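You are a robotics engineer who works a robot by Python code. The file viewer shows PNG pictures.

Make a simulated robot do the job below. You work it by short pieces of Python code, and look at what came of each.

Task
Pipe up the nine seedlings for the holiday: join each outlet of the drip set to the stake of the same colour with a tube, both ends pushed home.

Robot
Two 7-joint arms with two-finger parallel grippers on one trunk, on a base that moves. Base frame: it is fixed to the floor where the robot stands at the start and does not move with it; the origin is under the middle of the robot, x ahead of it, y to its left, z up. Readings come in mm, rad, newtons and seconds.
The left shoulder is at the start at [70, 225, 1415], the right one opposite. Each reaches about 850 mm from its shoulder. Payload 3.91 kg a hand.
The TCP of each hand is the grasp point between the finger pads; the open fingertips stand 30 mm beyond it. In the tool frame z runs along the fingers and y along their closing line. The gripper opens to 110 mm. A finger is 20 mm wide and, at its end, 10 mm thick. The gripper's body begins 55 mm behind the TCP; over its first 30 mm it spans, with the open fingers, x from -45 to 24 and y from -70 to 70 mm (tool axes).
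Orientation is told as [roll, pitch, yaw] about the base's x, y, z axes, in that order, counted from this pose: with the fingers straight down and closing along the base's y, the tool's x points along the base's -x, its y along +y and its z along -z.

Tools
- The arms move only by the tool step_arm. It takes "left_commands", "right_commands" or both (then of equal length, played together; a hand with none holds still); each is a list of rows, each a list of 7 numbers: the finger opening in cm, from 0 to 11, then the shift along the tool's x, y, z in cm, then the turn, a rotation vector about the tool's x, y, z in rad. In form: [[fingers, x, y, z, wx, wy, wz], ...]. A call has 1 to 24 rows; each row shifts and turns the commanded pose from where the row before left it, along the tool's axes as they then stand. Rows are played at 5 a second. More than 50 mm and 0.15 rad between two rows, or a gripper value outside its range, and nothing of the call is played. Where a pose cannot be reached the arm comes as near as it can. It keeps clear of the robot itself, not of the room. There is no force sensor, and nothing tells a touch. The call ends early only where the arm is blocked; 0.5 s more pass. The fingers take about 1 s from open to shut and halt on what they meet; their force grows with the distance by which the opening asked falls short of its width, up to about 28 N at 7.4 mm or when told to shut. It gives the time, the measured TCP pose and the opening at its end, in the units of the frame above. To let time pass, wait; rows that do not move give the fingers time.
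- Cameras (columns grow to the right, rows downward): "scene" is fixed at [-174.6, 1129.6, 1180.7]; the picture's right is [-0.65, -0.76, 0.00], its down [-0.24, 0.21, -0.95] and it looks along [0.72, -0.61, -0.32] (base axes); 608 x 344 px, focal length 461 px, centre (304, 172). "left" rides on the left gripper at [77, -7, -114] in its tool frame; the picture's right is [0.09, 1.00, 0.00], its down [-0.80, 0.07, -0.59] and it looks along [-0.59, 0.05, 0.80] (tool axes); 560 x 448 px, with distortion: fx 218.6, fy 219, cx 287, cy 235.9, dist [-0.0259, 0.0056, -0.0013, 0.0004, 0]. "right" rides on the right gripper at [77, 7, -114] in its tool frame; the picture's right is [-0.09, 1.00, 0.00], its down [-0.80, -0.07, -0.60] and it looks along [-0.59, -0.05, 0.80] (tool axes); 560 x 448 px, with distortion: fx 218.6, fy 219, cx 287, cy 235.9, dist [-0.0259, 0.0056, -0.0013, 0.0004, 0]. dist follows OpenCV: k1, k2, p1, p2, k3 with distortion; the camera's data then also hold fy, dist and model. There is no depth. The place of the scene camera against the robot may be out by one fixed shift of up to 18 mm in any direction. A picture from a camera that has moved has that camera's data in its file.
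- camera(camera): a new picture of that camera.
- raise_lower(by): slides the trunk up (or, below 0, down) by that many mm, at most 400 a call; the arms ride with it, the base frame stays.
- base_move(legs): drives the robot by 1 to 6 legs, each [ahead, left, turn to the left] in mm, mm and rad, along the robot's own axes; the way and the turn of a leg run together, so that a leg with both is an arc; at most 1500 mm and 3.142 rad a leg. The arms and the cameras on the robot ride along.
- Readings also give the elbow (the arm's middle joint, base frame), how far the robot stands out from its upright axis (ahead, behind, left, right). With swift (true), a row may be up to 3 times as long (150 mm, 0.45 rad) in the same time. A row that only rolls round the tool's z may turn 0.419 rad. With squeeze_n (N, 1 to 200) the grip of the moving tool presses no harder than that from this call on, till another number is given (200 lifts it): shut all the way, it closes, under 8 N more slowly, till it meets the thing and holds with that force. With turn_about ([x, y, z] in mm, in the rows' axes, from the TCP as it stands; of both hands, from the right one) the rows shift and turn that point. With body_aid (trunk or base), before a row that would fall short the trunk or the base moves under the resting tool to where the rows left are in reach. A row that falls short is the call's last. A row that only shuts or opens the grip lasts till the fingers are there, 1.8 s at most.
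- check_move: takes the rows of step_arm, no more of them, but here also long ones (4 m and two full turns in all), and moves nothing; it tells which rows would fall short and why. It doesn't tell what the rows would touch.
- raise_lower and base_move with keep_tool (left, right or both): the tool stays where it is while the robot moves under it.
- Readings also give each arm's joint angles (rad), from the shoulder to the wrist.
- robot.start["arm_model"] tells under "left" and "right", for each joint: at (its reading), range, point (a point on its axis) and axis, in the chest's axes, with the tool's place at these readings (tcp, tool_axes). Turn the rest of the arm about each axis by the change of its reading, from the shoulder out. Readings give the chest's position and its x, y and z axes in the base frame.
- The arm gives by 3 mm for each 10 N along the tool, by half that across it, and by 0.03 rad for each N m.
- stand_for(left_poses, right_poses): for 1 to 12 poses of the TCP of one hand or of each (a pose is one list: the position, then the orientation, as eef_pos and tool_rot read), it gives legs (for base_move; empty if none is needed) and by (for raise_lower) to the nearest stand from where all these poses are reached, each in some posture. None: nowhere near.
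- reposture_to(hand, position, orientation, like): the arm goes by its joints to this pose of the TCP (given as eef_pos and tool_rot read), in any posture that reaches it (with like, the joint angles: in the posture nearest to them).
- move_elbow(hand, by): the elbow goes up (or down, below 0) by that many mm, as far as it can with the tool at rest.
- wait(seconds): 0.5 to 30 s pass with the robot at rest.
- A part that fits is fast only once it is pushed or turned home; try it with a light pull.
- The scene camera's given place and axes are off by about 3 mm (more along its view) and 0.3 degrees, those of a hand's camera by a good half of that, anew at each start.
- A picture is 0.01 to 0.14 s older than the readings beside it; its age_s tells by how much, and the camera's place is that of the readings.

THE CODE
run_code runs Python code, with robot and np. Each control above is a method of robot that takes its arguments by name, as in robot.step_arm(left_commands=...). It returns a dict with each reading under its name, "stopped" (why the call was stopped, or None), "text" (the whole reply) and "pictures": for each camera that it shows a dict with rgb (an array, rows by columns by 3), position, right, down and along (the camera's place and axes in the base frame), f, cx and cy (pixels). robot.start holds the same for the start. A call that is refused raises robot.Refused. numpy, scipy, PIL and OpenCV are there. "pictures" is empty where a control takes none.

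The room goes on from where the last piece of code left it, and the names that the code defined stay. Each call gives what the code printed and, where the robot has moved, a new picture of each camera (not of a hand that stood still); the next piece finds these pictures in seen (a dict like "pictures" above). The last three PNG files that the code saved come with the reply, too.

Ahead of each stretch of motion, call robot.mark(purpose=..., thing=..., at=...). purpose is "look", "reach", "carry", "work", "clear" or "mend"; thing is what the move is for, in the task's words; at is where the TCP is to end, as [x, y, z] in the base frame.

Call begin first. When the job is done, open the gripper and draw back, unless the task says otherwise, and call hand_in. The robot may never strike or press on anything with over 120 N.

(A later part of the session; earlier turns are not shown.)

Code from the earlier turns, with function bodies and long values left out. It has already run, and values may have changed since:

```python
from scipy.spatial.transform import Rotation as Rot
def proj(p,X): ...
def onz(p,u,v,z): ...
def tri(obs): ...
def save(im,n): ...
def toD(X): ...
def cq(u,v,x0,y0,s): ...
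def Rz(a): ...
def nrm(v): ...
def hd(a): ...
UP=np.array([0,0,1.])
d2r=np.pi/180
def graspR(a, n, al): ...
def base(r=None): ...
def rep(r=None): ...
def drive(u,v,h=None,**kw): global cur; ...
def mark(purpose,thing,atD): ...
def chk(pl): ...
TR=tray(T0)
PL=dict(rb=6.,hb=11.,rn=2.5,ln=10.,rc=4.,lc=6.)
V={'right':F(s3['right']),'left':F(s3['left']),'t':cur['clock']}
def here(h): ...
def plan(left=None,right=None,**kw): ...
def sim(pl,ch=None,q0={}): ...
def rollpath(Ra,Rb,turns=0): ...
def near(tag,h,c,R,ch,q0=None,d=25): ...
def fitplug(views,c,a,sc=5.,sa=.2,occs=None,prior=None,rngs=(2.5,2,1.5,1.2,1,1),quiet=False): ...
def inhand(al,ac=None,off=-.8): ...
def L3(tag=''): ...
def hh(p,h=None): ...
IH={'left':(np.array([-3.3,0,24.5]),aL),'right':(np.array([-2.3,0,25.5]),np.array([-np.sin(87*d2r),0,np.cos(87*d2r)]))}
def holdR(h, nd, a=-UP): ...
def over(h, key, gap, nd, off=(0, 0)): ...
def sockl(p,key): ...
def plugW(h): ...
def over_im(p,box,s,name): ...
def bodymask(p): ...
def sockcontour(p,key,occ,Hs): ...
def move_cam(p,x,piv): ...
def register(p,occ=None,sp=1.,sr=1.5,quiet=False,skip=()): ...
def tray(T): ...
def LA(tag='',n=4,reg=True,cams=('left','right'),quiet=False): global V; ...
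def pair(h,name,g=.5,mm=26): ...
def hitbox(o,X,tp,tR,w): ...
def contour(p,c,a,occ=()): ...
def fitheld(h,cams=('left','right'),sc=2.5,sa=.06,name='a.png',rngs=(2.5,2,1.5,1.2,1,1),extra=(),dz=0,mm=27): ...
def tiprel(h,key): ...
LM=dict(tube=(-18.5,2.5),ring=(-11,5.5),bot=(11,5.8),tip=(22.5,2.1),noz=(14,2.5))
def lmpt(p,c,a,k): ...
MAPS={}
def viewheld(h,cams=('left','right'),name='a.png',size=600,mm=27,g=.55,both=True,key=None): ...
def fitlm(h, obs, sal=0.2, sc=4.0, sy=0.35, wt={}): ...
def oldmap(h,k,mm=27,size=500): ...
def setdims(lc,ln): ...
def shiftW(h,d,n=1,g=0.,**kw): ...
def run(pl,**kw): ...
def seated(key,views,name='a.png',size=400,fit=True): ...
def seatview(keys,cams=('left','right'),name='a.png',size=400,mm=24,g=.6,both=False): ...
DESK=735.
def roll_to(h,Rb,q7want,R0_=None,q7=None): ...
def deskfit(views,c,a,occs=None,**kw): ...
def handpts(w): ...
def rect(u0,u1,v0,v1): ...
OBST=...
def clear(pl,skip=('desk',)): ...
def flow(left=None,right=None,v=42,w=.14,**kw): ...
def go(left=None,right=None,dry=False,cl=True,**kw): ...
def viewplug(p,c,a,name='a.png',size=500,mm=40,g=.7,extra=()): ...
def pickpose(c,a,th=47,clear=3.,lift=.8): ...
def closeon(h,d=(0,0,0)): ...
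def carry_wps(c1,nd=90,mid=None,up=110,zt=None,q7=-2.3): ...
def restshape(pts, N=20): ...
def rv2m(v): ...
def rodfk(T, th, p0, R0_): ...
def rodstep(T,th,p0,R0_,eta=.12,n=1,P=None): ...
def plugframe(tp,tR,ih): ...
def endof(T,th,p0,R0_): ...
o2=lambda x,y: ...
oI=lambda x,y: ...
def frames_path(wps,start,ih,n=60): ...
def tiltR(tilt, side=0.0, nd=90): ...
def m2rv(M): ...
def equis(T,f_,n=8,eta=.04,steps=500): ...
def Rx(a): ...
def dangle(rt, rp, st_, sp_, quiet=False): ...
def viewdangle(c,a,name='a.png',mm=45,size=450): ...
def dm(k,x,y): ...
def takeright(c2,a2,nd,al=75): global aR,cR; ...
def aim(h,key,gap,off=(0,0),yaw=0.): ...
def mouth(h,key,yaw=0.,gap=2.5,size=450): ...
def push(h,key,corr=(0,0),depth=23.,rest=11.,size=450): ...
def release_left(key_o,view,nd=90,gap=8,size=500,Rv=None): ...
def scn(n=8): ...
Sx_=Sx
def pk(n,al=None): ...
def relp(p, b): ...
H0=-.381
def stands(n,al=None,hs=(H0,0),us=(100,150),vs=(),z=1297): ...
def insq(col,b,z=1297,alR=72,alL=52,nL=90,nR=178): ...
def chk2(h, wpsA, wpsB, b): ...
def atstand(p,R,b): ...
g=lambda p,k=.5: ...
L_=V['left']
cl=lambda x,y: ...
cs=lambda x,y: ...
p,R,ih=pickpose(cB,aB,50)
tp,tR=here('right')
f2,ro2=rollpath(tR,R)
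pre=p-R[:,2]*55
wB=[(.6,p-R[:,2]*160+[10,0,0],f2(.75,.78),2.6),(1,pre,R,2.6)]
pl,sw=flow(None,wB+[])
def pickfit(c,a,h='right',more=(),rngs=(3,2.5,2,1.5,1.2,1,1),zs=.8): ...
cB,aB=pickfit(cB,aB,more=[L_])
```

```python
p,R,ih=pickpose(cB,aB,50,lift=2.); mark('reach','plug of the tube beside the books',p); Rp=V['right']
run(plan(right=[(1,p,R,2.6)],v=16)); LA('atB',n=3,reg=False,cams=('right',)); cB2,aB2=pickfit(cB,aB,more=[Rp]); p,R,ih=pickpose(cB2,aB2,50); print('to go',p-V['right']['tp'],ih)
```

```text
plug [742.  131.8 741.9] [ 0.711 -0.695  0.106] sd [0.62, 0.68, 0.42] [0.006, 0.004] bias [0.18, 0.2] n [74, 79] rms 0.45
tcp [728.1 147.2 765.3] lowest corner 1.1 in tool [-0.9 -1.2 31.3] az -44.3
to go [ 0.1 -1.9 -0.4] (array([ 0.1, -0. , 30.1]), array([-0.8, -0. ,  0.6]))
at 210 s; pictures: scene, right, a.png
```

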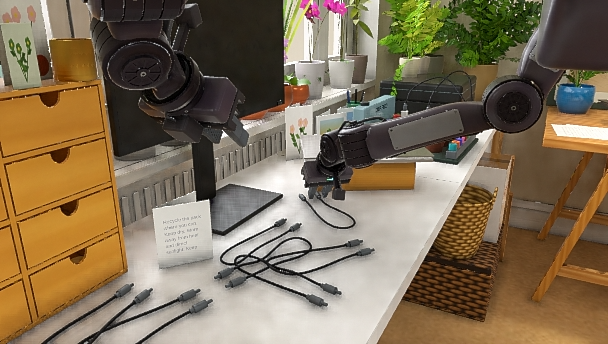

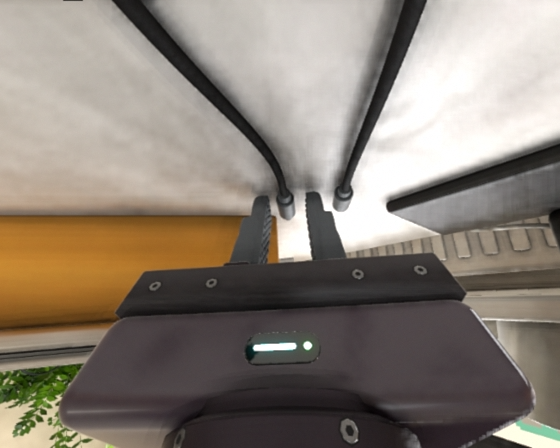

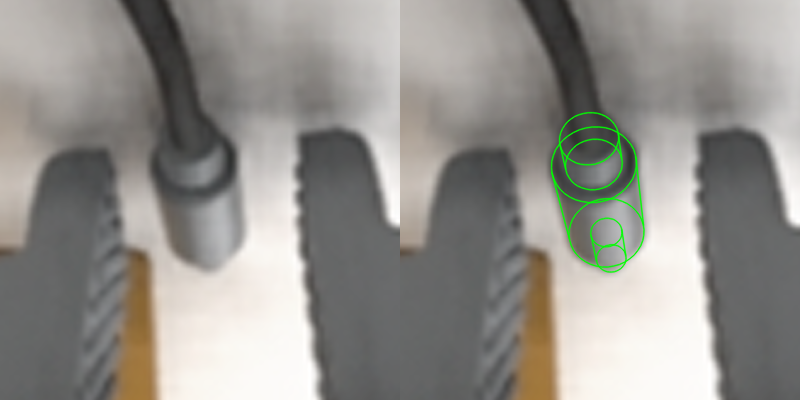

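```python
closeon('right',(0.2,-1.8,0)); LA('gripB',n=3,reg=False,cams=('right',)); IH['right']=ih; viewheld('right',cams=('right',),size=400)
def lift_wps(c1,nd=-122,q7=-2.1,back=60,mid=None):
    tp,tR=here('right'); Rh=holdR('right',nd); ph=np.array(c1,float)-Rh@IH['right'][0]; f,ro=roll_to('right',Rh,q7); print('roll %.2f'%ro)
    ah=nrm((tR@IH['right'][1])*[1,1,0]); p1=tp-ah*back+[0,0,120]; p2=(p1+ph)/2 if mid is None else np.array(mid,float); p2[2]=ph[2]-35
    return [(.05,tp-ah*8+[0,0,18],tR,0),(.22,p1,f(.05,.08),0),(.5,p2,f(.35,.5),0),(1,ph,Rh,0)]
wR=lift_wps((600,260,1050)); RL=graspR(-UP,hd(72*d2r),52*d2r); pL=np.array([700,400,965.]); wL=[(.4,None,None,3.2),(1,pL,RL,3.2)]
pl,sw=flow(wL,wR); clear(pl); chk(pl); sim(pl)
for P_,R_2 in list(zip(*pl[1]['right']))[::2]: print(np.round(P_),'tail',np.round(-R_2@IH['right'][1],2).tolist(),'y',np.round(R_2[:,1],2).tolist())
```

```text
width 11.8
roll -4.55
left clearance {'monitor': '65@24'}
right clearance {'books': '21@0', 'lowbook': '29@0'}
rows 24 | every row is in reach
left 0 e0.000 [ 1.81  1.34 -2.17  1.78 -0.56  0.68 -2.29] [ 353.  925. 1309.]
left 4 e0.000 [ 1.81  1.34 -2.17  1.78 -0.56  0.68 -2.29] [ 353.  925. 1309.]
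left 8 e0.000 [ 1.81  1.34 -2.17  1.78 -0.56  0.68 -2.29] [ 353.  925. 1309.]
left 12 e0.000 [ 1.8   1.32 -2.17  1.78 -0.55  0.68 -2.28] [ 357.  923. 1309.]
left 16 e0.000 [ 1.69  1.05 -2.13  1.67 -0.43  0.68 -2.22] [ 425.  881. 1308.]
left 20 e0.000 [ 1.59  0.76 -2.09  1.46 -0.38  0.74 -2.21] [ 486.  815. 1294.]
left 24 e0.000 [ 1.52  0.48 -2.08  1.2  -0.36  0.84 -2.21] [ 521.  740. 1276.]
right 0 e0.000 [ 0.37 -0.11 -0.25  0.89  0.74 -0.67  0.3 ] [ 318.  226. 1028.]
right 4 e0.000 [ 0.28  0.1  -0.63  1.52  1.2  -1.17 -0.4 ] [ 283.  173. 1014.]
right 8 e0.000 [ 0.22  0.31 -0.62  1.89  0.88 -1.43 -0.96] [ 258.  111. 1020.]
right 12 e0.000 [ 0.13  0.17 -0.33  2.08  0.43 -1.62 -1.7 ] [ 240.  152. 1006.]
right 16 e0.001 [-0.15 -0.38 -0.07  2.31  0.28 -1.4  -2.98] [ 179.  316. 1020.]
right 20 e0.000 [ 0.05  0.32  0.21  2.2  -1.45 -0.58 -1.78] [ 211.   99. 1016.]
right 24 e0.000 [ 0.18  0.6   0.07  2.04 -1.45 -0.16 -2.28] [ 233.   24. 1059.]
[728. 145. 765.] tail [-0.71, 0.7, -0.1] y [0.7, 0.71, 0.0]
[712. 162. 812.] tail [-0.74, 0.66, -0.1] y [0.67, 0.74, -0.03]
[681. 190. 899.] tail [-0.93, 0.36, -0.04] y [0.36, 0.91, -0.22]
[669. 198. 940.] tail [-1.0, -0.04, 0.04] y [-0.05, 0.92, -0.38]
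[660. 202. 970.] tail [-0.9, -0.4, 0.17] y [-0.43, 0.75, -0.49]
[651. 206. 998.] tail [-0.66, -0.68, 0.33] y [-0.72, 0.43, -0.54]
[ 640.  211. 1027.] tail [-0.33, -0.81, 0.49] y [-0.84, 0.02, -0.54]
[ 621.  221. 1046.] tail [-0.09, -0.78, 0.62] y [-0.7, -0.39, -0.6]
[ 609.  227. 1056.] tail [0.08, -0.66, 0.74] y [-0.4, -0.7, -0.59]
[ 601.  232. 1061.] tail [0.17, -0.48, 0.86] y [-0.01, -0.87, -0.49]
[ 594.  235. 1065.] tail [0.17, -0.27, 0.95] y [0.39, -0.86, -0.31]
[ 589.  238. 1066.] tail [0.07, -0.08, 0.99] y [0.73, -0.68, -0.11]
[ 587.  239. 1067.] tail [-0.0, 0.0, 1.0] y [0.85, -0.53, 0.0]
at 210 s; pictures: scene, right, a.png
```

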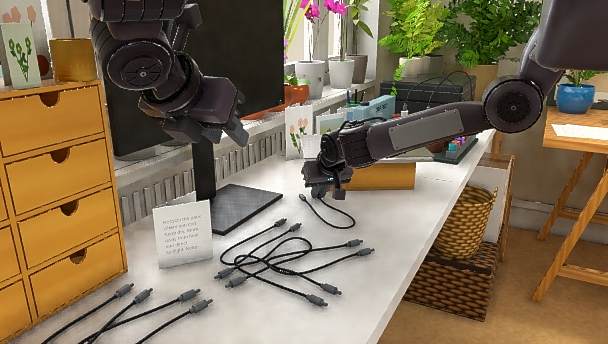

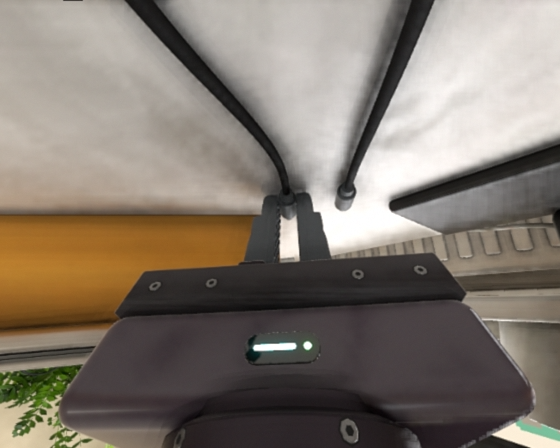

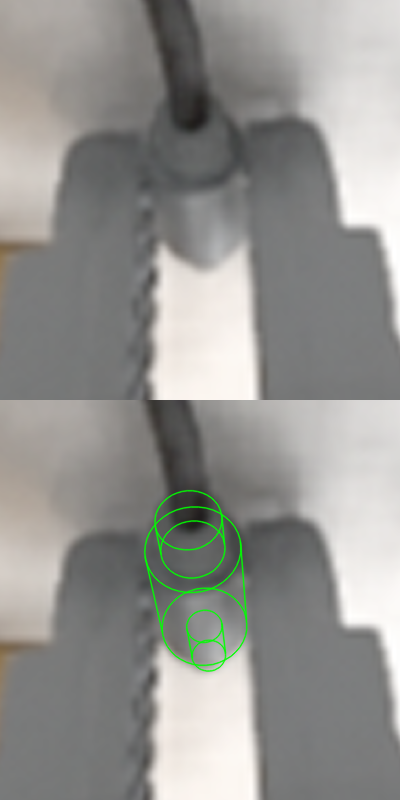

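```python
def lift_wps(c1,nd=-122,q7=-2.1,back=60,mid=None,s2=.5,s3=.92):
    tp,tR=here('right'); Rh=holdR('right',nd); ph=np.array(c1,float)-Rh@IH['right'][0]; f,ro=roll_to('right',Rh,q7); print('roll %.2f'%ro)
    ah=nrm((tR@IH['right'][1])*[1,1,0]); p1=tp-ah*back+[0,0,140]; p2=(p1+ph)/2 if mid is None else np.array([*mid,0],float); p2[2]=ph[2]-15
    return [(.05,tp-ah*8+[0,0,18],tR,0),(.22,p1,f(.05,.07),0),(.5,p2,f(s2,.48),0),(.78,(p2+2*ph)/3+[0,0,5],f(s3,.8),0),(1,ph,Rh,0)]
def tails(pl,h='right'):
    for P_,R_2 in list(zip(*pl[1][h]))[::2]:
        t=-R_2@IH[h][1]; print(np.round(P_),'tail az %.0f el %.0f'%(np.degrees(np.arctan2(t[1],t[0])),np.degrees(np.arcsin(t[2]))),'y',np.round(R_2[:,1],2).tolist(),'z',np.round(R_2[:,2],2).tolist())
wR=lift_wps((610,270,1050),mid=(650,245)); pL=np.array([700,410,965.]); wL=[(.4,None,None,3.2),(1,pL,RL,3.2)]
pl,sw=flow(wL,wR); clear(pl); chk(pl); tails(pl)
```

```text
roll -4.55
left clearance {'monitor': '65@24'}
right clearance {'books': '21@0', 'lowbook': '29@0'}
rows 24 | every row is in reach
[728. 145. 765.] tail az 135 el -6 y [0.7, 0.71, 0.0] z [0.46, -0.45, -0.77]
[713. 160. 815.] tail az 138 el -6 y [0.68, 0.74, -0.02] z [0.46, -0.44, -0.77]
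[683. 191. 914.] tail az 155 el -3 y [0.43, 0.89, -0.17] z [0.49, -0.38, -0.79]
[673. 210. 964.] tail az 179 el -1 y [0.01, 0.95, -0.32] z [0.57, -0.27, -0.77]
[666. 224. 998.] tail az -156 el 4 y [-0.39, 0.81, -0.44] z [0.62, -0.13, -0.78]
[ 660.  235. 1026.] tail az -132 el 11 y [-0.69, 0.5, -0.52] z [0.61, 0.01, -0.79]
[ 652.  245. 1050.] tail az -108 el 19 y [-0.83, 0.08, -0.55] z [0.56, 0.14, -0.82]
[ 639.  246. 1059.] tail az -87 el 25 y [-0.71, -0.32, -0.63] z [0.56, 0.28, -0.78]
[ 629.  247. 1064.] tail az -69 el 33 y [-0.39, -0.62, -0.68] z [0.56, 0.43, -0.71]
[ 619.  247. 1066.] tail az -53 el 44 y [0.03, -0.76, -0.65] z [0.51, 0.57, -0.64]
[ 609.  248. 1067.] tail az -39 el 59 y [0.45, -0.74, -0.49] z [0.44, 0.67, -0.6]
[ 600.  249. 1067.] tail az -28 el 79 y [0.76, -0.62, -0.19] z [0.43, 0.7, -0.58]
[ 597.  249. 1067.] tail az 71 el 90 y [0.85, -0.53, 0.0] z [0.44, 0.7, -0.56]
at 210 s; pictures: scene
```

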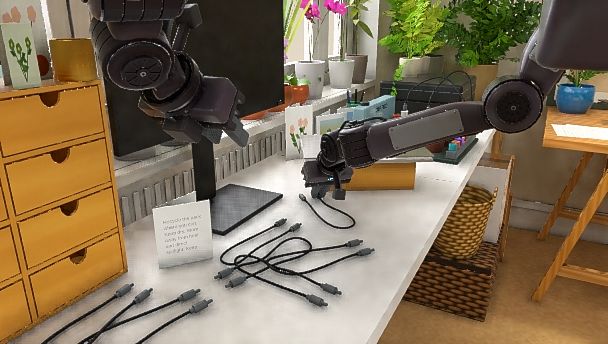

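```python
mark('carry','tube for the green seedling',wR[-1][1])
if go(wL,wR,cl=False):
    cur=robot.wait(seconds=1.5); L3('holdB'); rep()
```

```text
rows 24 | every row is in reach
left [701.3 408.1 965.8] z [-0.24 -0.75 -0.62] w 31.6 q [1.529, 0.511, -2.07, 1.23, -0.393, 0.836, -2.239] el [ 515.   747.8 1278.5]
right [ 596.8  249.5 1068.9] z [ 0.43  0.71 -0.56] w 11.7 q [0.855, 1.288, -1.044, 2.115, -0.618, 0.147, -1.977] el [ 233.8  -91.3 1241.2]
base [139.703, 431.998, -0.107] chest z 1296.9 stopped None t 219.7
at 221 s; pictures: scene, right, left
```

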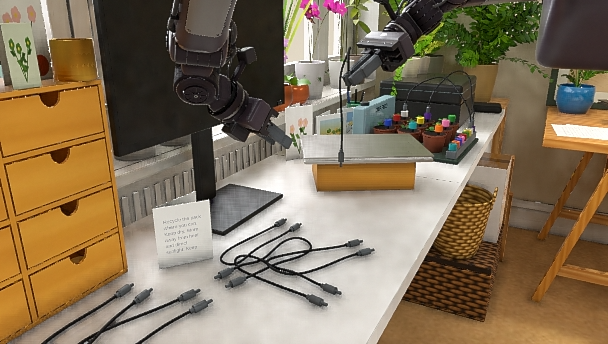

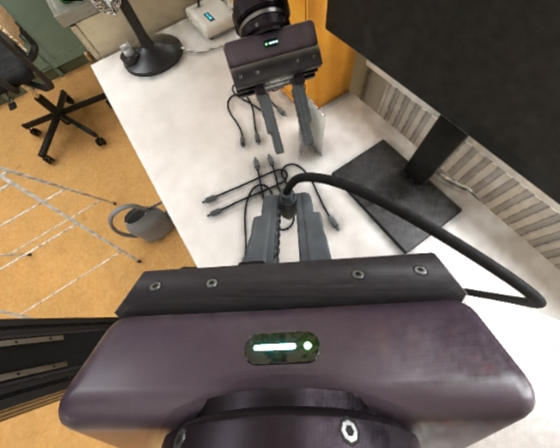

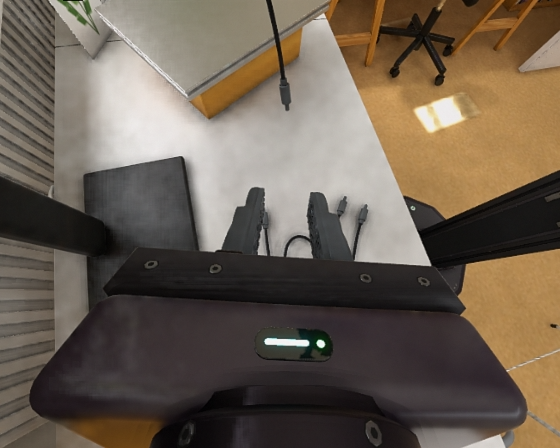

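```python
def dangle(lt,lp,st_,sp_,cams=('left','scene')):
    a_,b_=cams; t2,e1=tri([(V[a_],*lt),(V[b_],*st_)]); t1,e2=tri([(V[a_],*lp),(V[b_],*sp_)]); a=nrm(t1-t2); print('ends',t2,t1,e1,e2)
    return fitplug([V[a_],V[b_]],(t1+t2)/2-1.5*a,a)
def viewdangle(c,a,name='a.png',mm=45,size=400,cams=('left','scene')):
    ims=[]
    for k in cams:
        p=V[k]; im,o=viewplug(p,c,a,name=None,size=size,mm=mm); ims+=[im,o]
        ppm=np.linalg.norm(proj(p,c+np.array(p['right']))-proj(p,c)); hf=mm*ppm; u,v=proj(p,c); MAPS['d',k]=(u-hf,v-hf,size/(2*hf))
    save(np.hstack(ims),name)
c2,a2=dangle((283,80),(288,111),(341,149),(340,167)); viewdangle(c2,a2); print(c2-plugW('right')[0])
```

```text
ends [647.2 208.5 891.9] [642.  221.4 855.6] [0.6, 0.6] [0.6, 0.6]
plug [645.9 212.2 876.3] [-0.13   0.262 -0.956] sd [0.12, 0.41, 0.35] [0.033, 0.01] bias [0.1, 0.02] n [69, 82] rms 0.42
[  36.8  -58.5 -176.3]
at 221 s; pictures: a.png
```

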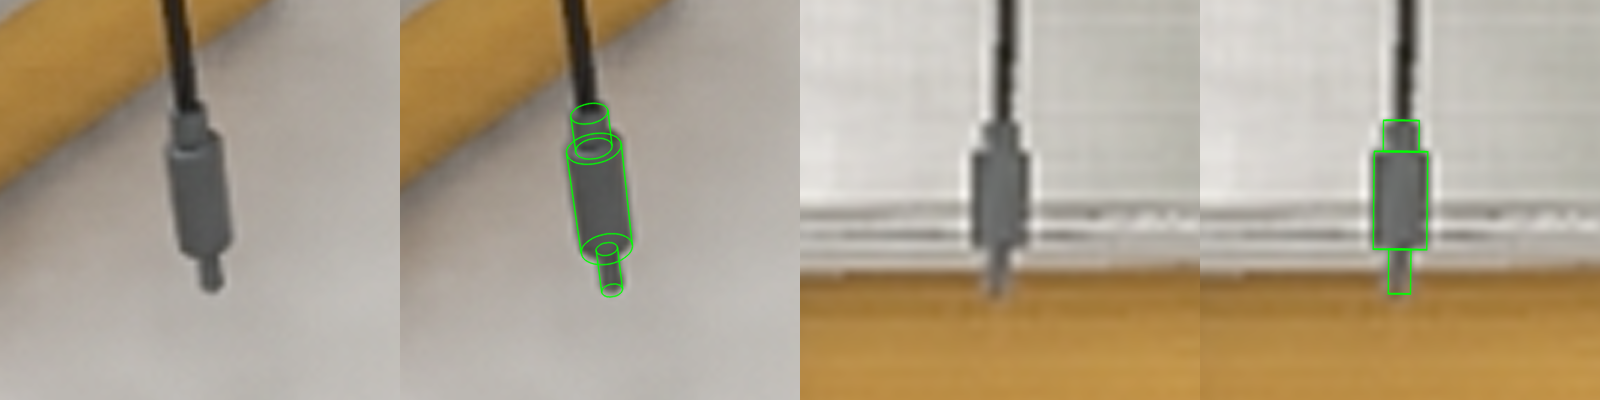

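```python
def gap(pl_,Rl,pr,Rr_,wl=26,wr=12):
    A=handpts(wl)@Rl.T+pl_; B=handpts(wr)@Rr_.T+pr; d=np.linalg.norm(A[:,None]-B[None],axis=2); i,j=np.unravel_index(d.argmin(),d.shape)
    return '%.0f L%s R%s'%(d.min(),np.round(handpts(wl)[i]).tolist(),np.round(handpts(wr)[j]).tolist())
def takepose(c2,a2,nd,al=53):
    cL,aL=inhand(al*d2r,ac=3,off=-1.5); Rg=graspR(a2,hd(nd*d2r),al*d2r); return c2-Rg@cL,Rg,cL
ch=(toD(cur['chest position']),Rz(base()[2]))
for nd in (50,60,70):
    g2,Rg,cL=takepose(c2,a2,nd); print(nd,gap(g2,Rg,*here('right')),g2,Rg[:,2],'cam',g2+Rg@[92,0,-138]); near('','left',g2,Rg,ch,d=0)
```

```text
50 73 L[24.0, 65.0, -85.0] R[-10.0, 16.0, 30.0] [659.3 220.  895.1] [-0.6 -0.4 -0.7] cam [ 715.9  219.6 1051. ]
               e0.171 m0.02 [ 1.18 -0.38 -2.55  0.13  0.    1.35 -1.75] [ 466.  498. 1179.]
60 63 L[24.0, 65.0, -118.0] R[-10.0, 16.0, 30.0] [657.  221.5 895.9] [-0.5 -0.5 -0.7] cam [ 706.3  226.3 1054.2]
               e0.039 m0.02 [ 1.17 -0.38 -2.53  0.12 -0.    1.34 -1.66] [ 466.  498. 1177.]
70 51 L[24.0, 65.0, -118.0] R[-10.0, 16.0, 30.0] [654.5 222.7 896.5] [-0.4 -0.6 -0.7] cam [ 695.4  231.4 1057. ]
               e0.000 m0.13 [ 1.31 -0.27 -2.16  0.44 -0.61  1.   -2.11] [ 494.  522. 1214.]
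at 221 s; pictures: none, as the robot has not moved
```

```python
tp,tR=here('right'); n_=hd(-122*d2r)
def holdT(nd,tilt): return Rot.from_rotvec(-hd(nd*d2r)*tilt*d2r).as_matrix()@holdR('right',nd)
Rh=holdT(-120,18); print('tail',-Rh@IH['right'][1]); ph=np.array([590,345,1085.])-Rh@IH['right'][0]
cp=np.array([645,285,865.]); g2,Rg,cL=takepose(cp,nrm([-.08,.12,-1]),68); near('take','left',g2,Rg,ch,d=0); near('hold','right',ph,Rh,ch,d=0); print(gap(g2,Rg,ph,Rh))
pre=g2-Rg[:,2]*100+[0,10,-15]; print(pre)
mark('reach','hanging plug of the green tube',g2)
if go([(1,pre,Rg,3.2)],[(1,ph,Rh,0)],v=16,w=.05):
    cur=robot.wait(seconds=1.5); L3('holdB2')
```

```text
tail [ 0.3 -0.2  1. ]
take           e0.000 m0.46 [ 1.35  0.11 -2.11  0.9  -0.4   0.85 -2.16] [ 524.  631. 1223.]
hold           e0.000 m0.42 [ 0.95  1.09 -1.02  2.09 -0.79  0.21 -1.63] [ 288.  -73. 1216.]
70 L[92.0, 24.0, -138.0] R[10.0, 16.0, 30.0]
[688.1 374.6 934.8]
left clearance {'monitor': '53@9'}
right clearance {}
rows 9 | every row is in reach
at 226 s; pictures: scene, right, left
```

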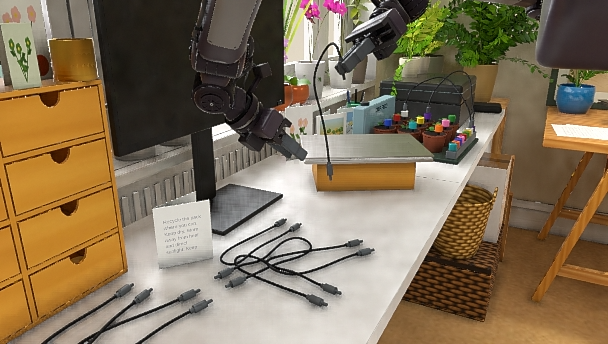

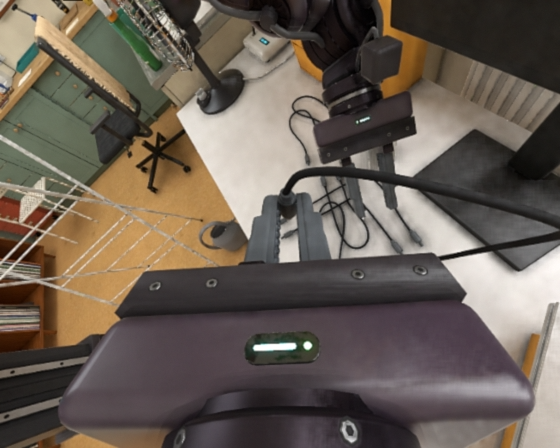

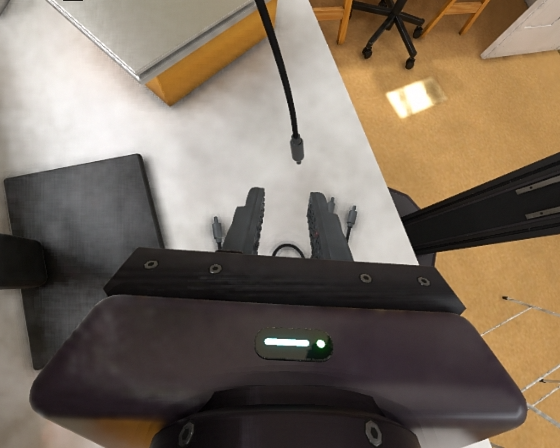

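```python
c2,a2=dangle((295,137),(298,164),(328,161),(332,181)); viewdangle(c2,a2); print(c2-plugW('right')[0])
for nd in (60,70):
    g2,Rg,cL=takepose(c2,a2,nd); print(nd,gap(g2,Rg,*here('right')),g2,Rg[:,2],'cam',g2+Rg@[92,0,-138]); near('','left',g2,Rg,ch,d=0)
```

```text
ends [641.1 288.8 887.9] [629.4 295.3 847.4] [0.3, 0.3] [1.6, 1.6]
plug [636.  291.4 871.1] [-0.25   0.165 -0.954] sd [0.14, 0.22, 0.33] [0.013, 0.006] bias [0.05, -0.03] n [72, 80] rms 0.43
[  43.8  -53.5 -212.5]
60 95 L[92.0, 24.0, -138.0] R[10.0, 16.0, 30.0] [648.8 302.8 888.3] [-0.6 -0.6 -0.6] cam [ 715.6  324.3 1038.6]
               e0.000 m0.29 [ 1.3  -0.08 -2.27  0.55 -0.35  1.27 -2.07] [ 511.  577. 1205.]
70 83 L[92.0, 24.0, -138.0] R[10.0, 16.0, 30.0] [646.4 303.9 889.2] [-0.4 -0.6 -0.6] cam [ 705.3  329.1 1042.1]
               e0.000 m0.46 [ 1.34  0.08 -2.11  0.82 -0.47  0.98 -2.06] [ 522.  621. 1220.]
at 226 s; pictures: a.png
```

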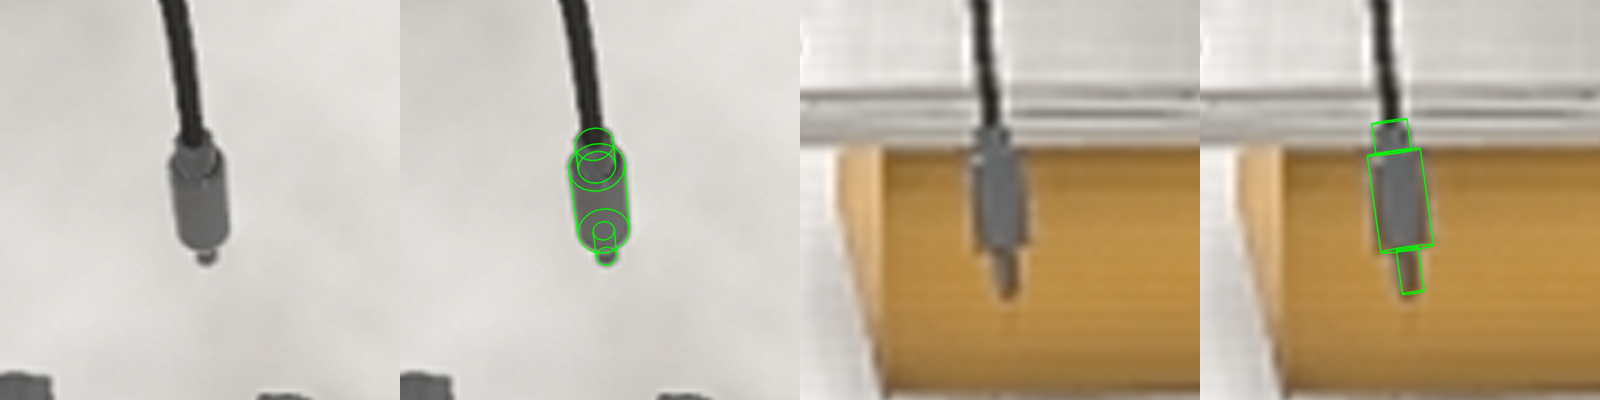

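```python
def takeleft(c2,a2,nd,al=53):
    global cL
    g2,Rg,cL=takepose(c2,a2,nd,al); old=V['left']; mark('reach','hanging plug of the tube',g2)
    pl=plan(left=[(.6,g2-Rg[:,2]*30,Rg,3.2),(1,g2,Rg,2.6)],v=20,w=.08); clear(pl); run(pl); L3('atg'); p=V['left']
    c,a=fitplug([p,old],c2,a2,sc=2,sa=.06,occs=[dict(hand=(p['tp'],p['tR'],p['w']),hulls=hh(p)),()],rngs=(3,2.5,2,1.5,1.2,1,1)); viewdangle(c,a,mm=30,size=400)
    IH['left']=(p['tR'].T@(c-p['tp']),p['tR'].T@a); print('in tool',IH['left'][0],np.round(IH['left'][1],3).tolist(),'want',cL,'move',p['tR']@(IH['left'][0]-cL)); return c,a
c3,a3=takeleft(c2,a2,70)
```

```text
left clearance {'monitor': '53@0'}
plug [636.5 292.  870.8] [-0.21   0.259 -0.943] sd [0.25, 0.2, 0.55] [0.007, 0.004] bias [0.26, -0.04] n [67, 67] rms 0.80
in tool [-5.1 -0.9 23.9] [-0.854, -0.004, 0.52] want [-4.1  0.  24. ] move [ 0.9  0.4 -0.9]
at 230 s; pictures: scene, left, a.png
```

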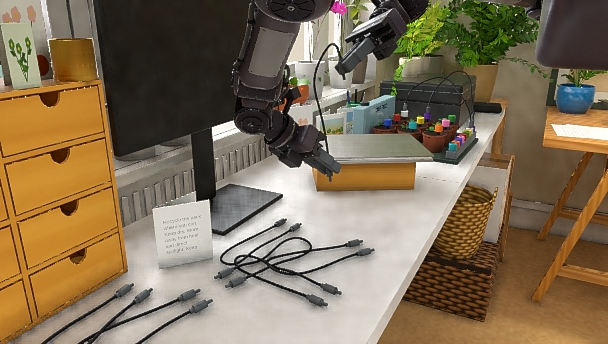

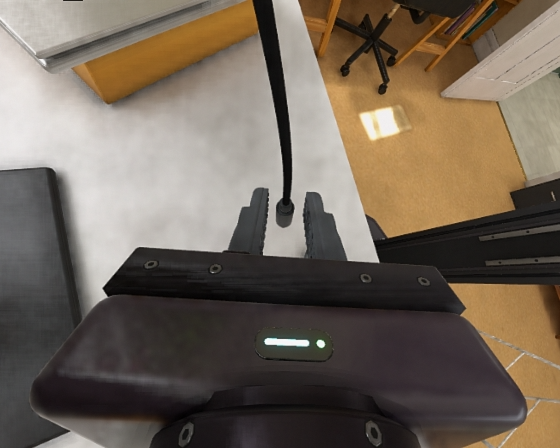

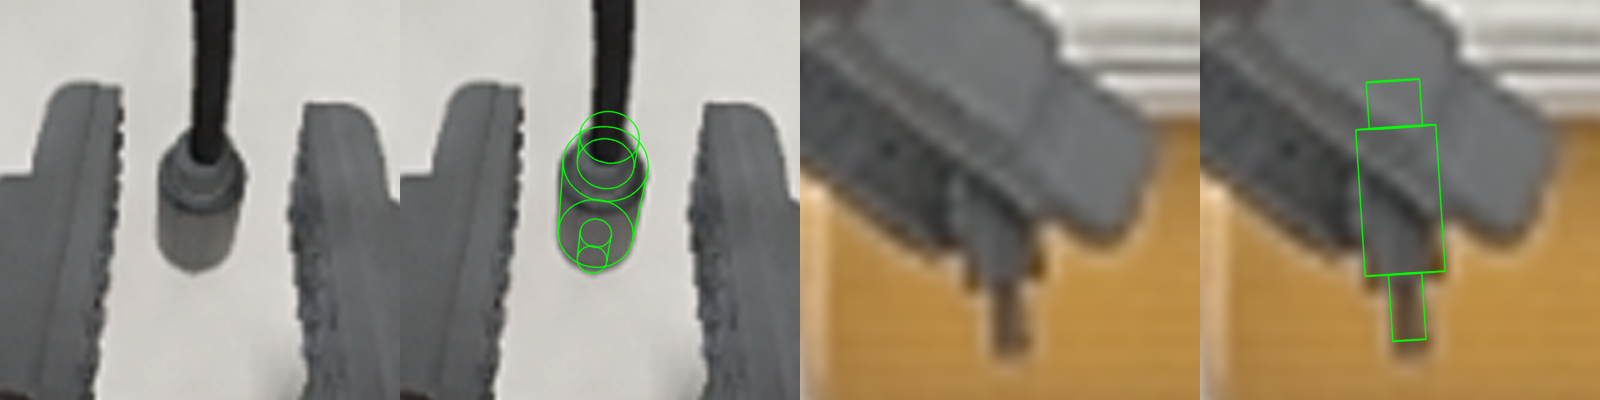

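```python
closeon('left',(.6,.4,-2.3)); IH['left']=inhand(54*d2r,ac=3,off=-1.5); L3('gripL')
def plugpose(h,c,nd): R=holdR(h,nd); return np.array(c,float)-R@IH[h][0],R
def carrypose(h,c,nd,b):
    p,R=plugpose(h,c,nd); p2,Rr_=relp(p,b); return p2,Rr_@R
bG=(61,-305,H0)
pl_,Rl=carrypose('left',(562,-490,925),90,bG); pr,Rr_=carrypose('right',(452,-480,905),178,bG); print(pl_,pr,gap(pl_,Rl,pr,Rr_,12,12))
tp,tR=here('right'); f,ro=rollpath(tR,Rr_)
wL=[(1,pl_,Rl,0)]; wR=[(.5,(tp+pr)/2+[-25,-10,10],f(.5),0),(1,pr,Rr_,0)]
pl,sw=flow(wL,wR,v=30,w=.1); clear(pl); chk(pl); sim(pl)
print([gap(a,b,c,d,12,12)[:3] for a,b,c,d in zip(*pl[1]['left'],*pl[1]['right'])])
print([round(float(np.linalg.norm(a+b@IH['left'][0]-c-d@IH['right'][0]))) for a,b,c,d in zip(*pl[1]['left'],*pl[1]['right'])])
viewheld('left',cams=('left','scene'),size=400)
```

```text
width 11.8
[667.4 406.  942.4] [539.2 363.4 921.7] 79 L[-22.0, 65.0, -58.0] R[10.0, -16.0, 30.0]
left clearance {}
right clearance {}
rows 11 | every row is in reach
left 0 e0.000 [ 1.34  0.09 -2.11  0.85 -0.47  0.96 -2.06] [ 525.  624. 1220.]
left 4 e0.000 [ 1.36  0.39 -1.99  1.22 -0.41  0.63 -2.  ] [ 521.  710. 1231.]
left 8 e0.000 [ 1.34  0.68 -1.93  1.57 -0.27  0.27 -1.95] [ 490.  792. 1236.]
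left 11 e0.000 [ 1.33  0.8  -1.91  1.69 -0.19  0.12 -1.94] [ 471.  821. 1237.]
right 0 e0.000 [ 0.94  1.09 -1.01  2.09 -0.8   0.2  -1.64] [ 291.  -73. 1213.]
right 4 e0.000 [ 0.76  1.18 -1.08  2.34 -0.57 -0.27 -1.61] [ 254.  -83. 1208.]
right 8 e0.000 [ 0.5   0.96 -1.37  2.29  0.19 -0.83 -2.18] [ 255.  -47. 1133.]
right 11 e0.000 [ 0.43  0.7  -1.58  2.09  0.86 -0.88 -2.65] [ 271.   10. 1075.]
['82 ', '82 ', '84 ', '84 ', '75 ', '68 ', '58 ', '53 ', '59 ', '69 ', '75 ', '79 ']
[225, 218, 206, 188, 171, 154, 137, 122, 112, 108, 110, 112]
at 236 s; pictures: scene, left, a.png
```

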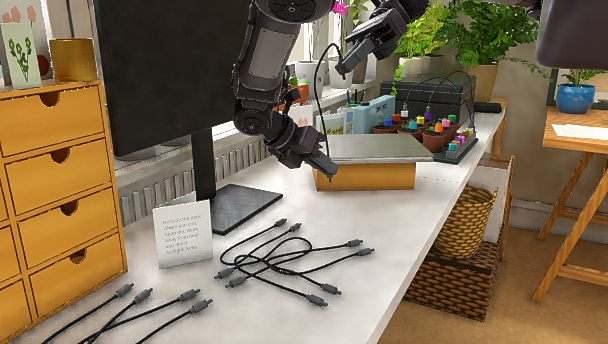

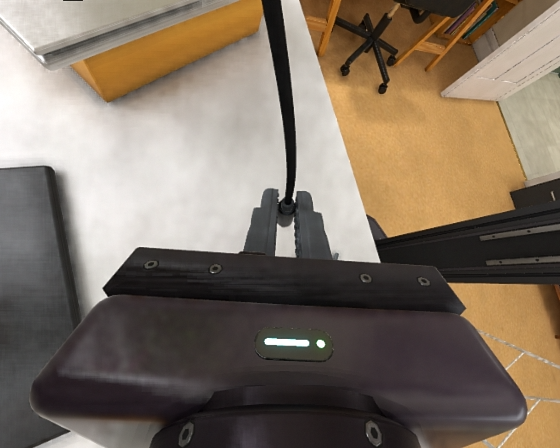

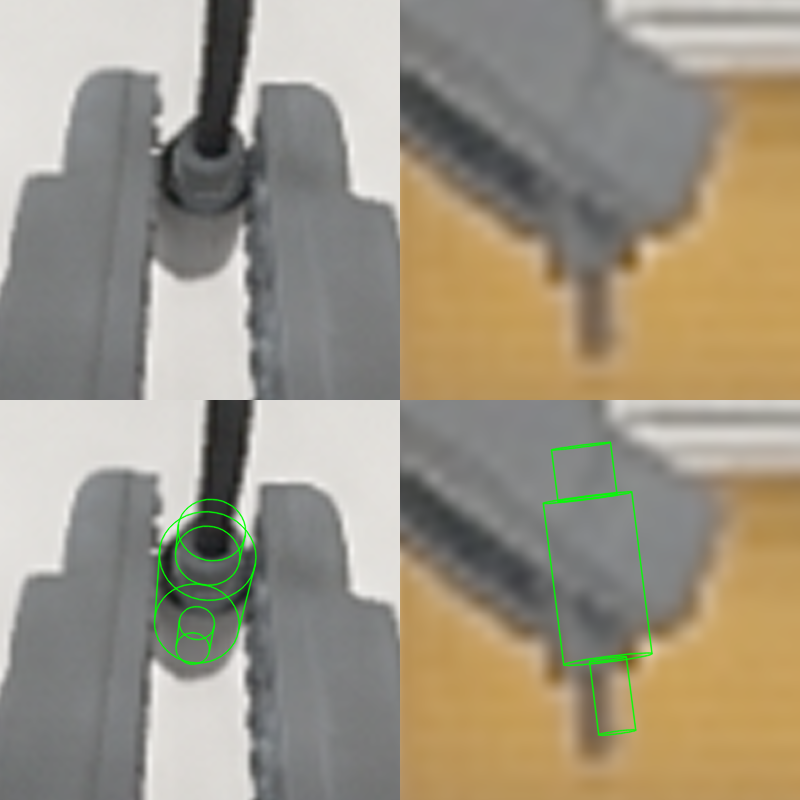

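```python
wR=[(.55,(tp+pr)/2+[-40,-15,-10],f(.55),0),(1,pr,Rr_,0)]
mark('carry','tube to the green stake and outlet',TR['s_green']+[0,20,40])
if go(wL,wR,v=26,w=.09):
    LA('carryB',n=4,reg=False); viewheld('left',name='a.png',size=500); viewheld('right',name='b.png',size=500); rep()
```

```text
left clearance {}
right clearance {}
rows 12 | every row is in reach
left [669.5 404.6 940.8] z [ 0.21 -0.78 -0.59] w 11.8 q [1.311, 0.794, -1.887, 1.691, -0.206, 0.11, -1.957] el [ 471.6  823.1 1235.8]
right [540.9 364.6 919.6] z [ 0.81  0.2  -0.56] w 11.7 q [0.36, 0.698, -1.504, 2.094, 0.826, -0.845, -2.683] el [ 252.7   13.6 1068.5]
base [139.61, 432.035, -0.107] chest z 1297.6 stopped None t 240.2
at 241 s; pictures: scene, right, left, a.png, b.png
```

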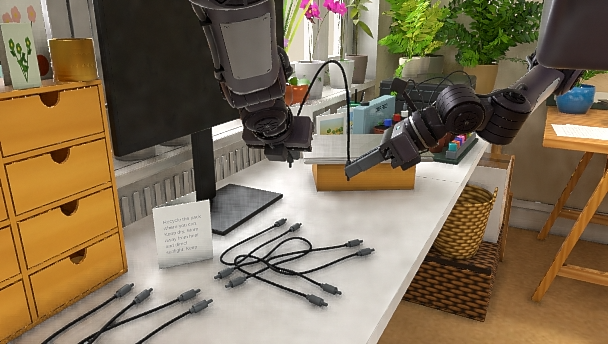

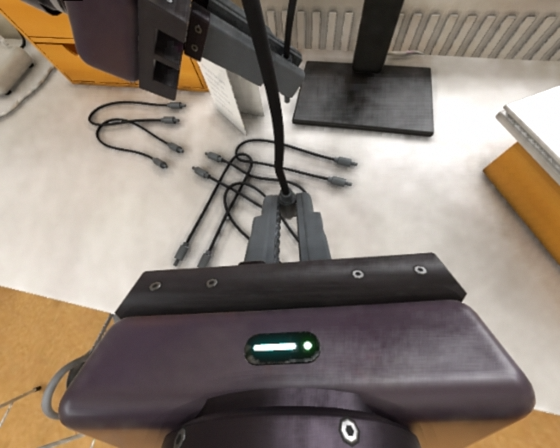

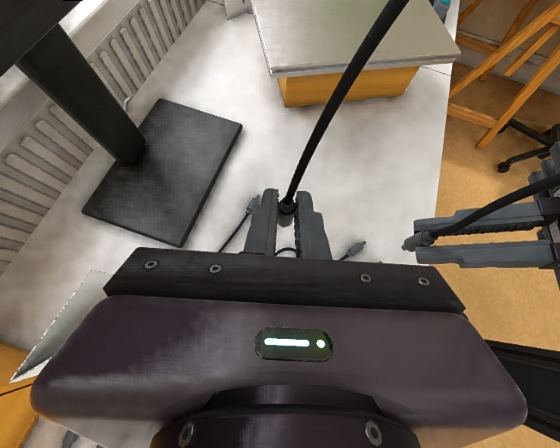

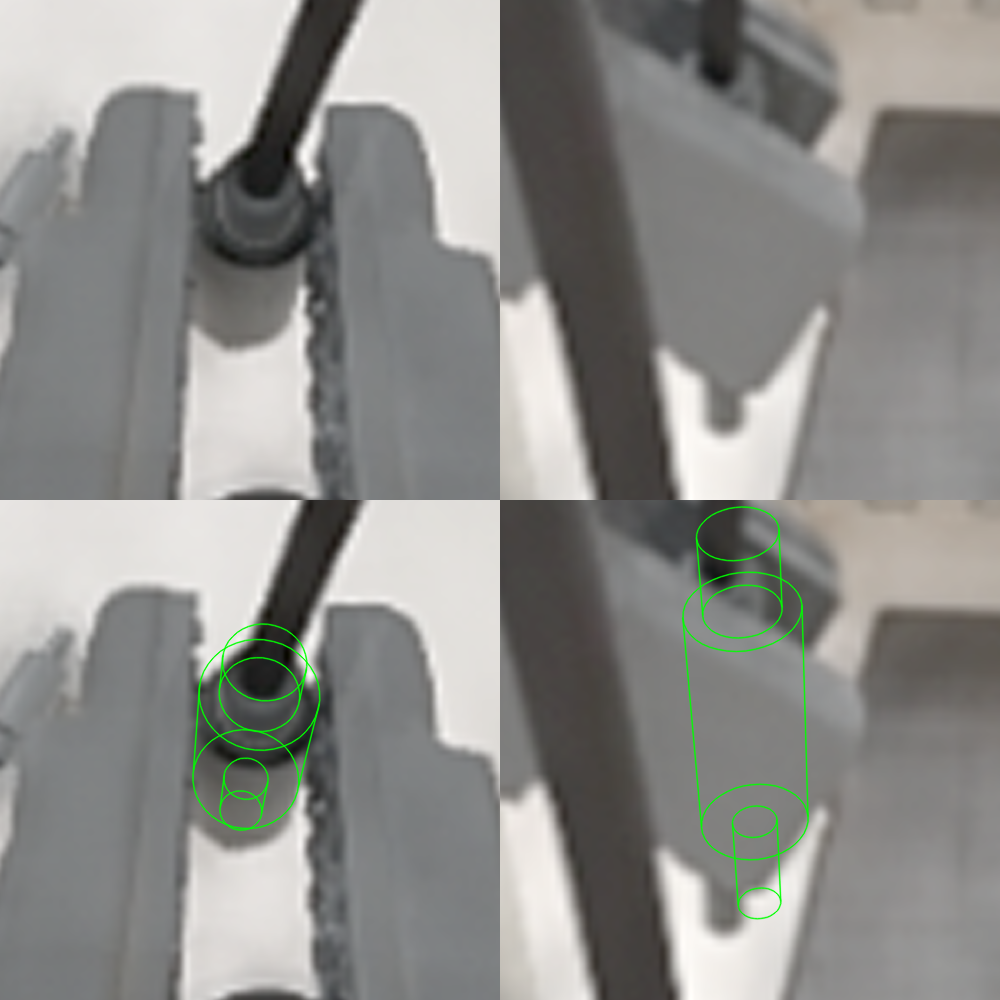

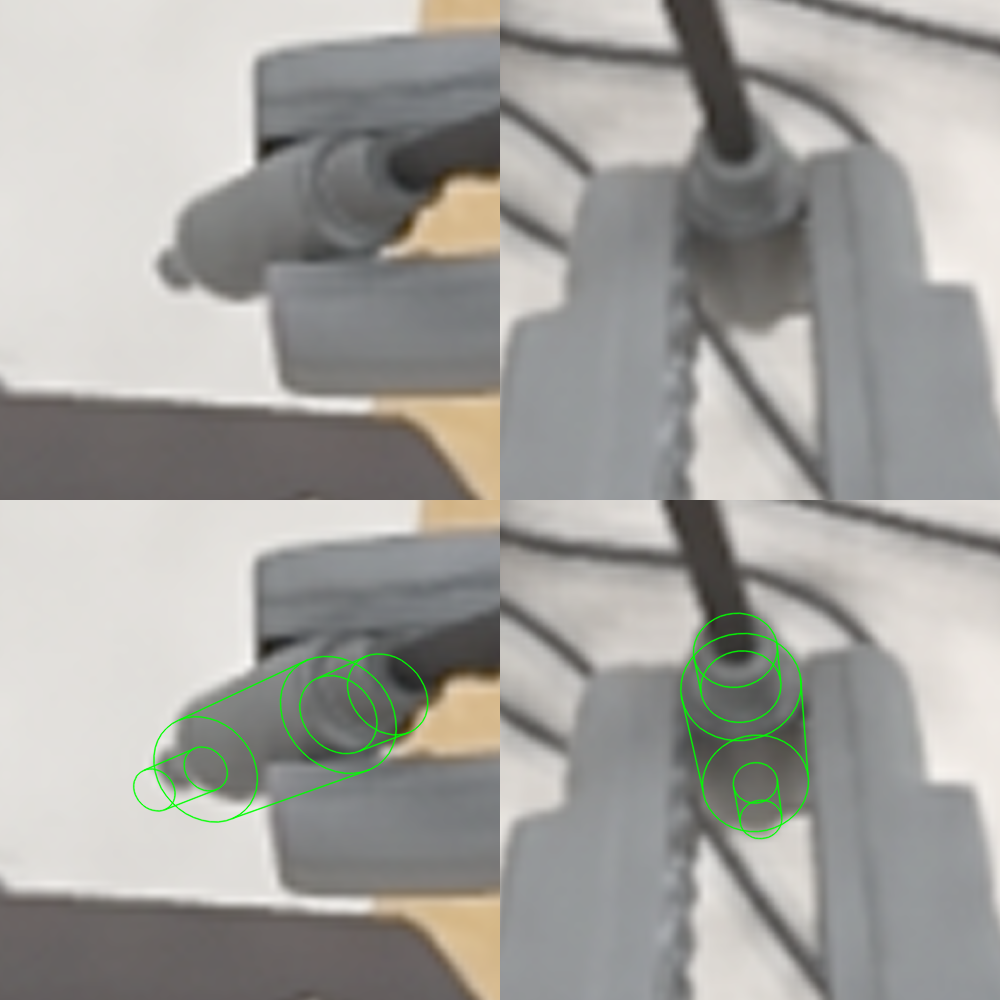

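```python
print(LM,PL)
drive(*bG); rep(); LA('trayG',n=4); viewheld('left',name='a.png',size=500); viewheld('right',name='b.png',size=500)
```

```text
{'tube': (-18, 2.5), 'ring': (-11, 5.5), 'bot': (11, 5.8), 'tip': (21, 2.1), 'noz': (14, 2.5)} {'rb': 6.0, 'hb': 11.0, 'rn': 2.5, 'ln': 10.0, 'rc': 4.0, 'lc': 7.0}
left [ 556.6 -473.9  941.5] z [-0.   -0.81 -0.58] w 11.8 q [1.307, 0.798, -1.887, 1.695, -0.197, 0.106, -1.962] el [ 478.9  -15.  1231.3]
right [ 421.1 -478.2  920.5] z [ 0.83 -0.03 -0.55] w 11.7 q [0.36, 0.698, -1.504, 2.094, 0.827, -0.845, -2.683] el [  48.4 -736.5 1074.1]
base [59.726, -306.627, -0.39] chest z 1297.9 stopped None t 244.9
left reg [-0.28, -0.38, 0.35, 1.48, 0.41, -1.0, -0.06] inliers 185 / 202 rms 0.32 5
right reg [-0.15, -2.22, 0.37, 2.41, -0.63, 0.42, -0.09] inliers 492 / 539 rms 0.34 15
at 246 s; pictures: scene, right, left, a.png, b.png
```

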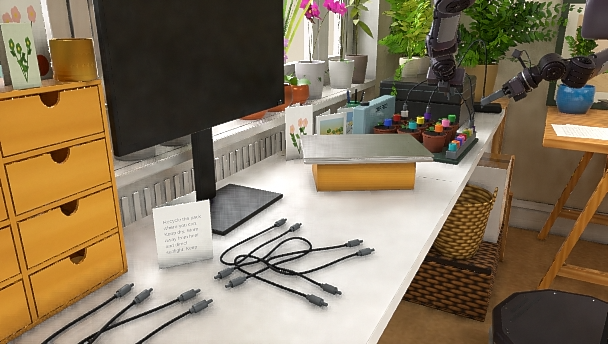

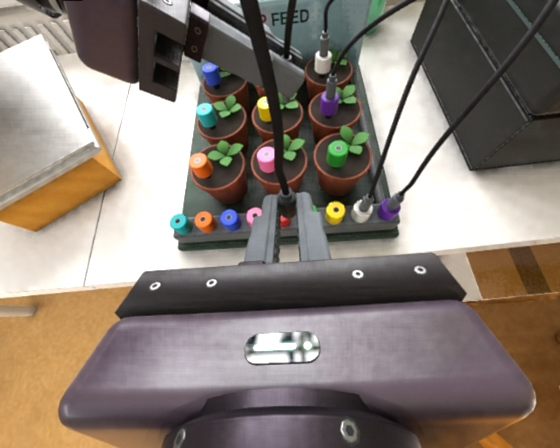

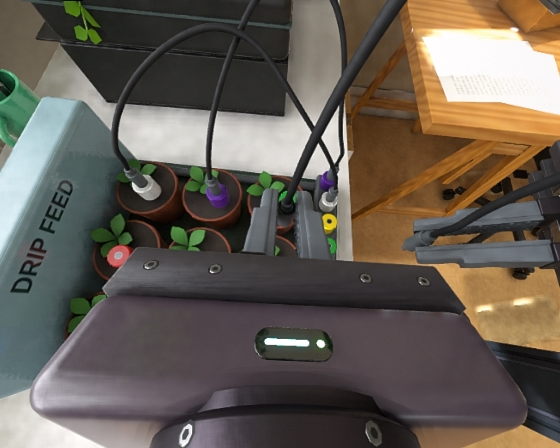

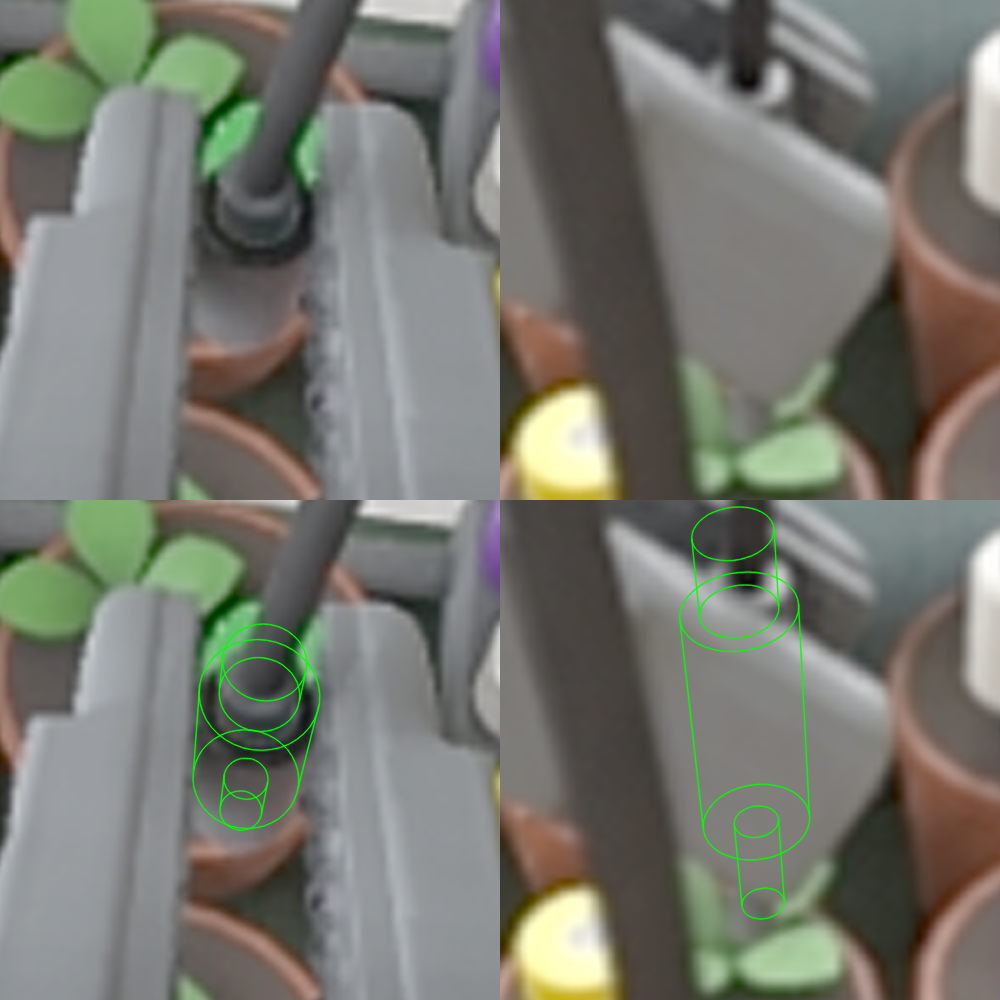

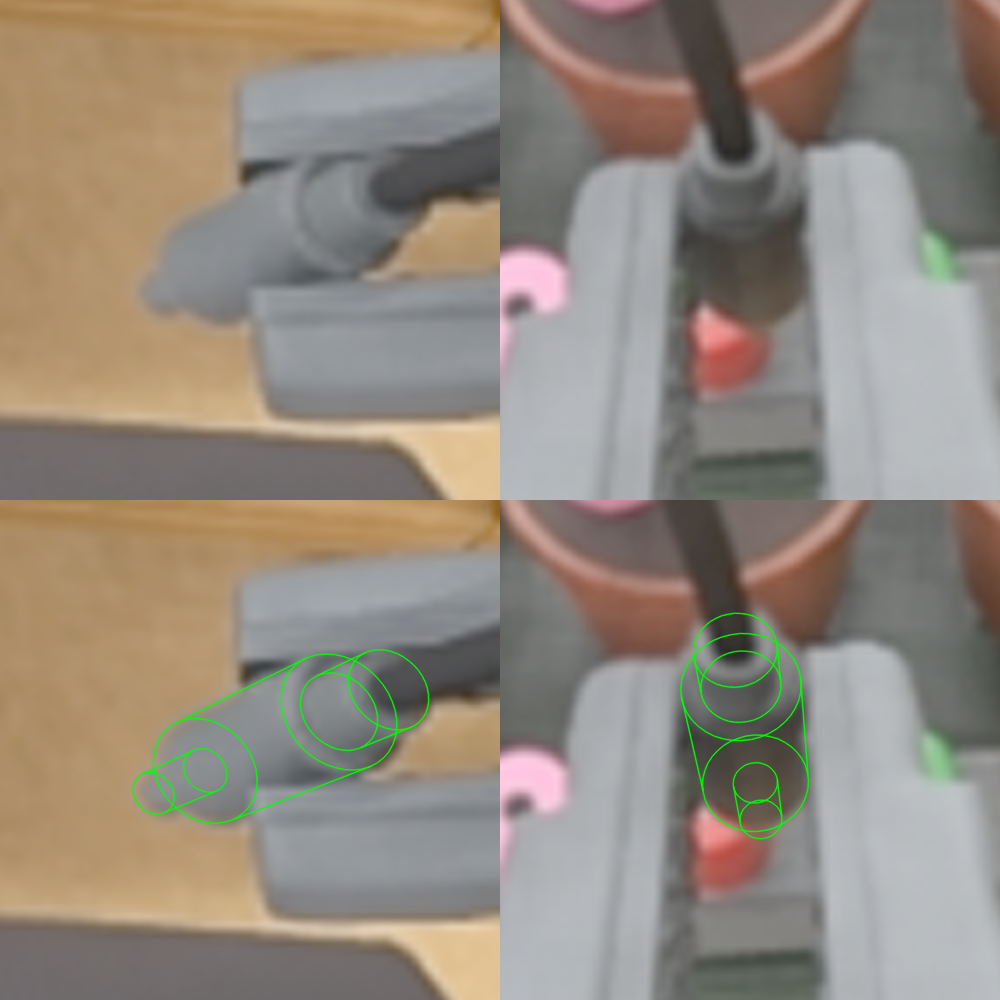

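```python
fitlm('left',{'left':{'tube':(259,198),'ring':(255,264),'bot':(238,348)},'right':{'tube':(248,92),'tip':(251,442)}})
fitlm('right',{'left':{'tube':(368,194),'ring':(298,224),'tip':(141,300)},'right':{'tube':(236,163),'ring':(243,235),'tip':(261,331)}})
viewheld('left',name='a.png',size=500,both=False); viewheld('right',name='b.png',size=500,both=False)
```

```text
left in hand [-7.4  0.2 25.7] alpha 57.3 ay 0.000 shoulder beyond pad 6.8 res [0.1, 0.0, -0.6, -0.9, -0.1, -0.2, -1.0, -0.0, -0.2, 0.6]
right in hand [ 0.9 -0.1 29.8] alpha 56.4 ay -0.005 shoulder beyond pad 2.1 res [0.2, 0.2, -0.2, 0.6, 0.0, -0.1, 0.2, 0.2, 0.4, -1.0, -0.1, 0.0]
at 246 s; pictures: a.png, b.png
```

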